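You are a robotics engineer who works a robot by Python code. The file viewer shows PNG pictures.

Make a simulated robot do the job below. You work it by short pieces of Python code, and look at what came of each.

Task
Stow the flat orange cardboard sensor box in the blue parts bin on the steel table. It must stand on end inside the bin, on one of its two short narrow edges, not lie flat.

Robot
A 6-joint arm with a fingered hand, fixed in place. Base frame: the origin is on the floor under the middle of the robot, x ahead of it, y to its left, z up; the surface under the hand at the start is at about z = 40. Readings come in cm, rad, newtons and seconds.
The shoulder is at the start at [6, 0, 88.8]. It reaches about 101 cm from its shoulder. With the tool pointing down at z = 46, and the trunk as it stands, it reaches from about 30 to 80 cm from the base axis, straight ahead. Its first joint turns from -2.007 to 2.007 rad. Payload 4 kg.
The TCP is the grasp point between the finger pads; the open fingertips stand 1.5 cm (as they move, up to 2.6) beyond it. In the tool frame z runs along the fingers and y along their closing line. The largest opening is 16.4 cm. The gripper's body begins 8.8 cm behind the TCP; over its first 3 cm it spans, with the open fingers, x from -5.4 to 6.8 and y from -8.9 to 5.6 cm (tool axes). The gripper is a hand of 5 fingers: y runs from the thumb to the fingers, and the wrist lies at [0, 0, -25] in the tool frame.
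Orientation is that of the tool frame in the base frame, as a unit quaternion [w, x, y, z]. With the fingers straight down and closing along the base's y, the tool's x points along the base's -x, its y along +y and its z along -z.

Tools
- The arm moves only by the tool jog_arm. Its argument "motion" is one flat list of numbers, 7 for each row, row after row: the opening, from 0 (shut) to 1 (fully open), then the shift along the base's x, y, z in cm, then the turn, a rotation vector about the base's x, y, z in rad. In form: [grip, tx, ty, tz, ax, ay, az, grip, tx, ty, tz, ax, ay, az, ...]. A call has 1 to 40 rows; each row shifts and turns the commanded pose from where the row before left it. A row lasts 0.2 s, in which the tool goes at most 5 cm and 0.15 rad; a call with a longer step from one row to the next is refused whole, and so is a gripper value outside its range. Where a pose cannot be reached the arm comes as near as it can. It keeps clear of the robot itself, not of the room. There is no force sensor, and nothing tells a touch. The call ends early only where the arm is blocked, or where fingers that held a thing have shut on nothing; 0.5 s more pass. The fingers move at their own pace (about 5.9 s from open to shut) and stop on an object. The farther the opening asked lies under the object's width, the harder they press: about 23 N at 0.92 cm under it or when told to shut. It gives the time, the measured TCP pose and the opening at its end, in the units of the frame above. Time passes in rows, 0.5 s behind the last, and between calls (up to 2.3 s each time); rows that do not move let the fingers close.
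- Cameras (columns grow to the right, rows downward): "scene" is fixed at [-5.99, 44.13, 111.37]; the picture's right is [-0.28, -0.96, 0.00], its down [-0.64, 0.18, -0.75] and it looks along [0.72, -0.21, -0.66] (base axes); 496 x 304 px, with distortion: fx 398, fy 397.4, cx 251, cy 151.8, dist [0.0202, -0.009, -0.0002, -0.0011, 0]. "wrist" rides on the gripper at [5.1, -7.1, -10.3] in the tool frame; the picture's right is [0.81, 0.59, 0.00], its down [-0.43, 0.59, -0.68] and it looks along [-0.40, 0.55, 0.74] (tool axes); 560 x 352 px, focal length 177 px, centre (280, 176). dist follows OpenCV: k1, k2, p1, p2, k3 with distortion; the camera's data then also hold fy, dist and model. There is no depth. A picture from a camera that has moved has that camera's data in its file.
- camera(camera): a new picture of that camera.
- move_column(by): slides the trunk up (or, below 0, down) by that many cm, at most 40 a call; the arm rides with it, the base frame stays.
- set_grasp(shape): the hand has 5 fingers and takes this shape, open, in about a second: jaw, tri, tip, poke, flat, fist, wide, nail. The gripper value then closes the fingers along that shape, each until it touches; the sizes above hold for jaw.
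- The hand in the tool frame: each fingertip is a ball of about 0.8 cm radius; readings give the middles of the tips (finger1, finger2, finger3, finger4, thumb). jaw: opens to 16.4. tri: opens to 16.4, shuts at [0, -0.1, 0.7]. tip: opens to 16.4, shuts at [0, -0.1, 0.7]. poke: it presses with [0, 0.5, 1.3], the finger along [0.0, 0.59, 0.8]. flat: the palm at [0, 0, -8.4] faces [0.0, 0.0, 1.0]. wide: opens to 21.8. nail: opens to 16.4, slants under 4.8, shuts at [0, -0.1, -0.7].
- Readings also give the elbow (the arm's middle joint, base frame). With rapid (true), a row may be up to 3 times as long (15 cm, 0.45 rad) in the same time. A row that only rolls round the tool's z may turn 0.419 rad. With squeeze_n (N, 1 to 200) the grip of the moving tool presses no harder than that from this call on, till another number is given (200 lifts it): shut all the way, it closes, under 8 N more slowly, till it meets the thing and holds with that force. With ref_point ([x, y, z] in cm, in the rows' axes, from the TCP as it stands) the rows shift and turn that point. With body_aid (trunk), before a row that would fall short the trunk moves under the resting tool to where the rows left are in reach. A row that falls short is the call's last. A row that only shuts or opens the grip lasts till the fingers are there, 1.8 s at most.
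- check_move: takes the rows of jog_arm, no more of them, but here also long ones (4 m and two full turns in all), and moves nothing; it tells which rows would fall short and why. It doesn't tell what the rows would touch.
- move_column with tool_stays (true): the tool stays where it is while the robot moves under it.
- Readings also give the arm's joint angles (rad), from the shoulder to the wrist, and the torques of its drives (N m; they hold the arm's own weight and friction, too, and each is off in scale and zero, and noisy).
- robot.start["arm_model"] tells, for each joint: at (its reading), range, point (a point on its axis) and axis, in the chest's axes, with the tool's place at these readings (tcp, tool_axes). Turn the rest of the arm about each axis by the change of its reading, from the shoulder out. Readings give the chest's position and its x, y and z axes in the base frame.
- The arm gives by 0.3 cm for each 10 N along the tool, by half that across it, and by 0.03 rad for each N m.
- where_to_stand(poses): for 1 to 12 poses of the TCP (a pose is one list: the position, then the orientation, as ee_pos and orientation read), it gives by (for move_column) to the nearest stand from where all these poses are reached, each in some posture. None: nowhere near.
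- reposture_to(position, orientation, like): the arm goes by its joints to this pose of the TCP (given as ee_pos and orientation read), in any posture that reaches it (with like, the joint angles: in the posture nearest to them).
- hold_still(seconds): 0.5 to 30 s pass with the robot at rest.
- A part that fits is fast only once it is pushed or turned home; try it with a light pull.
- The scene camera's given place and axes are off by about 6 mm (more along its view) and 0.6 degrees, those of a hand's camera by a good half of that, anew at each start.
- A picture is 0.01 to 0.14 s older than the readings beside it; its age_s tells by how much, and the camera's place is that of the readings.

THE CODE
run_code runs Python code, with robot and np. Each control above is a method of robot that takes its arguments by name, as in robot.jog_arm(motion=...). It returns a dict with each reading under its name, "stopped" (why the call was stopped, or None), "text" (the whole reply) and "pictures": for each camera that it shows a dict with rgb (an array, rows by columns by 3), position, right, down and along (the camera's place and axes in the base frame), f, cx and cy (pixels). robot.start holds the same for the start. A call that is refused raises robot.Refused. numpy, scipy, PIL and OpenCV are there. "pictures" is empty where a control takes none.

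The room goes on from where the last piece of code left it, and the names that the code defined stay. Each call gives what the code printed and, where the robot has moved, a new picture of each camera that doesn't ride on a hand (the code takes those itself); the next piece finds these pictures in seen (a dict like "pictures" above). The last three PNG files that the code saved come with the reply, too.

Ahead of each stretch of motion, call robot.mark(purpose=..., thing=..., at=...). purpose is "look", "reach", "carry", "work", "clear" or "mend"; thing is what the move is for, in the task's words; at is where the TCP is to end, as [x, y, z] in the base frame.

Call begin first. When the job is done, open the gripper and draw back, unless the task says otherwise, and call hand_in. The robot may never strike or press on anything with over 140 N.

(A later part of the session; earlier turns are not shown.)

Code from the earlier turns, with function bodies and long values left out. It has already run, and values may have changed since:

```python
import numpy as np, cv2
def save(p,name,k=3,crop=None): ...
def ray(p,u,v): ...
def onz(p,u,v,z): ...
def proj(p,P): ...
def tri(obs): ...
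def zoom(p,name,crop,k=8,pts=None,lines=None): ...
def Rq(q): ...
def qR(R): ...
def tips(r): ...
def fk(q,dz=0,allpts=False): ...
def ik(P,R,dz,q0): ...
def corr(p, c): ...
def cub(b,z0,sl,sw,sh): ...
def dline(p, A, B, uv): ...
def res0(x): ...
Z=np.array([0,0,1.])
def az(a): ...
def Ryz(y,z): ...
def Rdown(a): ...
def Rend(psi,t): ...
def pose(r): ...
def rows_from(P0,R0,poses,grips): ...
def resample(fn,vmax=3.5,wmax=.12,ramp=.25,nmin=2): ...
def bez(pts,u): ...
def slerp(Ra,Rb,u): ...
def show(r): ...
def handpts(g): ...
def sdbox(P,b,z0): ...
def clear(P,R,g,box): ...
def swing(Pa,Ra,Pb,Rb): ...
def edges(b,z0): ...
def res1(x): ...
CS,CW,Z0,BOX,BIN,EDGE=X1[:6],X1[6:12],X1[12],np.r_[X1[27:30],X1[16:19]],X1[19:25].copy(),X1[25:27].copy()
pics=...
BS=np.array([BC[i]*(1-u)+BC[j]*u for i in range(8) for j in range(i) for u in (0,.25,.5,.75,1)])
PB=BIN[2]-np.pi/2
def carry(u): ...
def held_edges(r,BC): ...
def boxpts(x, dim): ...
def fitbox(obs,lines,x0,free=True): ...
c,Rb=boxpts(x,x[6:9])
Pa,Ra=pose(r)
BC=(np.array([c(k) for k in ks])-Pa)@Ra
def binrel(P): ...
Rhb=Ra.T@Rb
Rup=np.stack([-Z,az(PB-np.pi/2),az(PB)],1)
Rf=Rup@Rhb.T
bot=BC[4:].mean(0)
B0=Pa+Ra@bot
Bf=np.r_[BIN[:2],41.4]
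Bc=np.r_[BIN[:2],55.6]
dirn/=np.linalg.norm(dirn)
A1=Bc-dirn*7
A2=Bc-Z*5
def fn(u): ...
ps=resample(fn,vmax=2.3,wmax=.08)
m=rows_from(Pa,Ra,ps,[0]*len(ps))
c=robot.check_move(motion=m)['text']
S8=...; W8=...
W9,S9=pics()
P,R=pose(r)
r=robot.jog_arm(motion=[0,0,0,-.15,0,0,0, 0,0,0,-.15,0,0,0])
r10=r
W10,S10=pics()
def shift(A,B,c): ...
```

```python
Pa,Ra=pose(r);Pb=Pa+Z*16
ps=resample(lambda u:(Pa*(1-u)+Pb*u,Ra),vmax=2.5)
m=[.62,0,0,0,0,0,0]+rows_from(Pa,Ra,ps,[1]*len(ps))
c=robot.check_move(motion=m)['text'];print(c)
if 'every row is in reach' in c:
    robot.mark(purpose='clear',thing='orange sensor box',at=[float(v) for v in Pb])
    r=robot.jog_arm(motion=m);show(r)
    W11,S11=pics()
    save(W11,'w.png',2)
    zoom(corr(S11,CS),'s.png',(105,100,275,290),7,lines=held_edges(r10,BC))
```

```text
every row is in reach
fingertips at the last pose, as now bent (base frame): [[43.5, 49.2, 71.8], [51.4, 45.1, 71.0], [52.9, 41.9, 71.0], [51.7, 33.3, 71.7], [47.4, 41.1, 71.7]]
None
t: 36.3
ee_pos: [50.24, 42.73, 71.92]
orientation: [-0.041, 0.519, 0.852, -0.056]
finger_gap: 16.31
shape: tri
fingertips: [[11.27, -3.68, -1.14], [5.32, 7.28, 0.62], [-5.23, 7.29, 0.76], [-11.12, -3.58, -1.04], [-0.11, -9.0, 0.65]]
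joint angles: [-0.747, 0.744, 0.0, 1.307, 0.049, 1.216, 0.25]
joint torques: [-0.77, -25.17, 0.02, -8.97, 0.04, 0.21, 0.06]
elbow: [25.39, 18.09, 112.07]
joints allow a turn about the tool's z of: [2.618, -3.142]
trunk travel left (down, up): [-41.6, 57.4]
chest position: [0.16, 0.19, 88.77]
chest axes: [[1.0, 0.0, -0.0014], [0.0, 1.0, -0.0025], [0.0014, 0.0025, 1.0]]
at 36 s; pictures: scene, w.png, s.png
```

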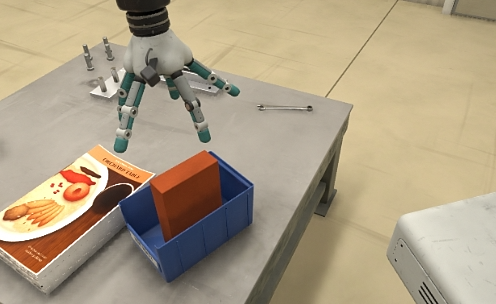

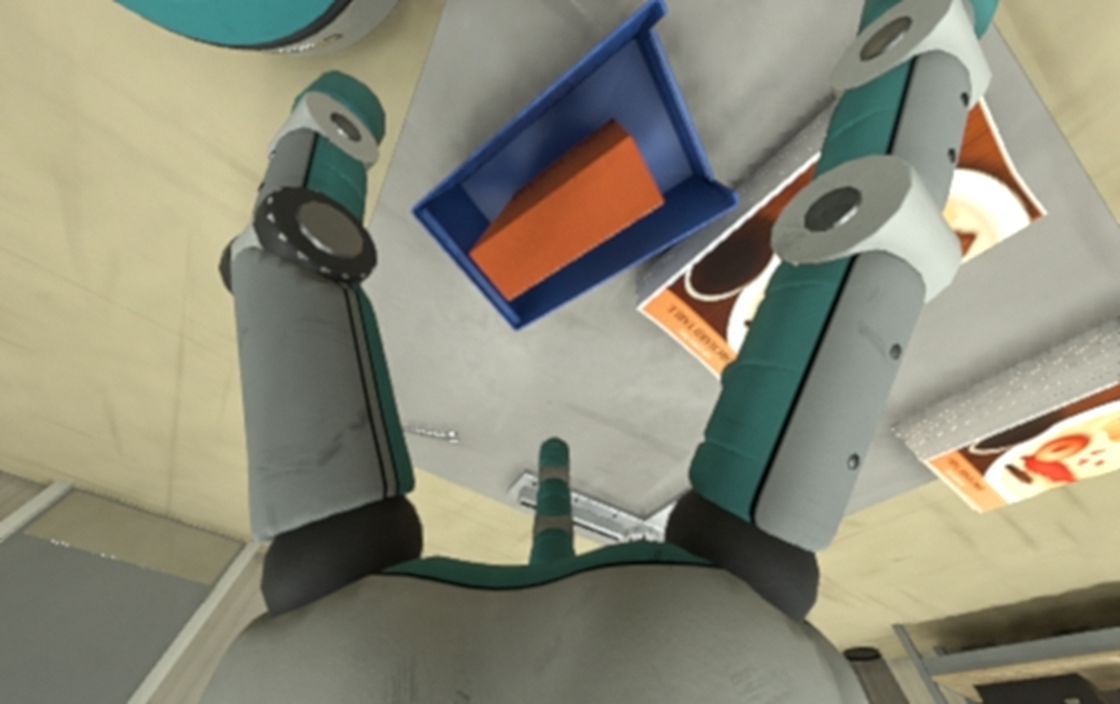

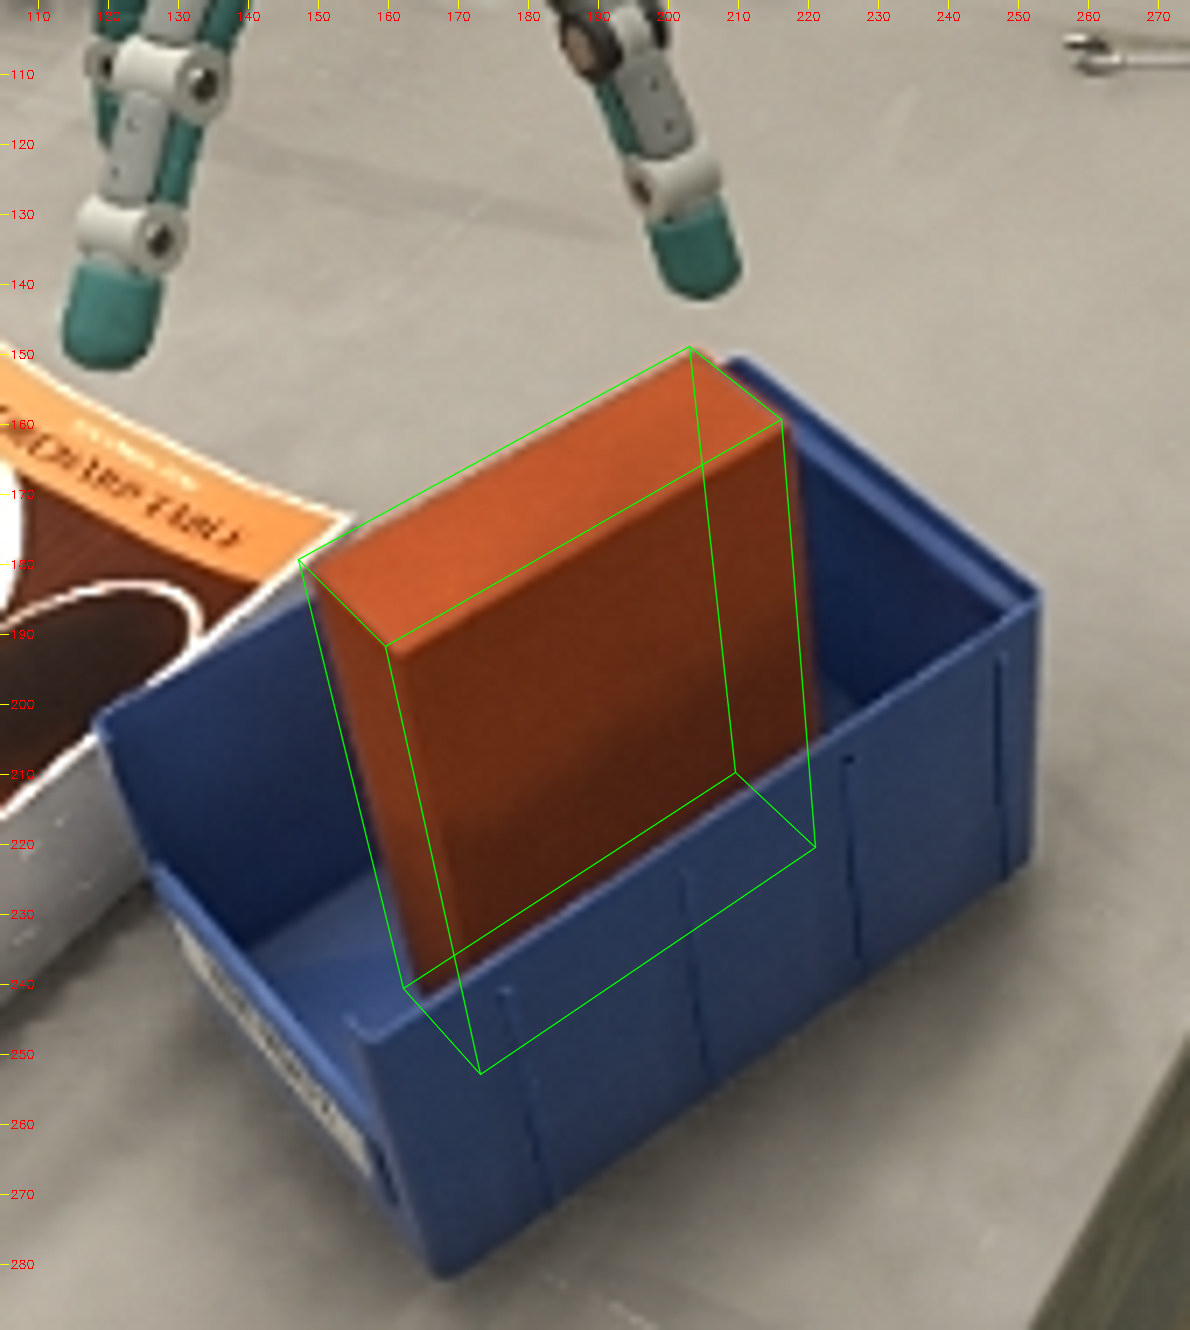

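Request:
hand_in()

```text
Handed in.
```

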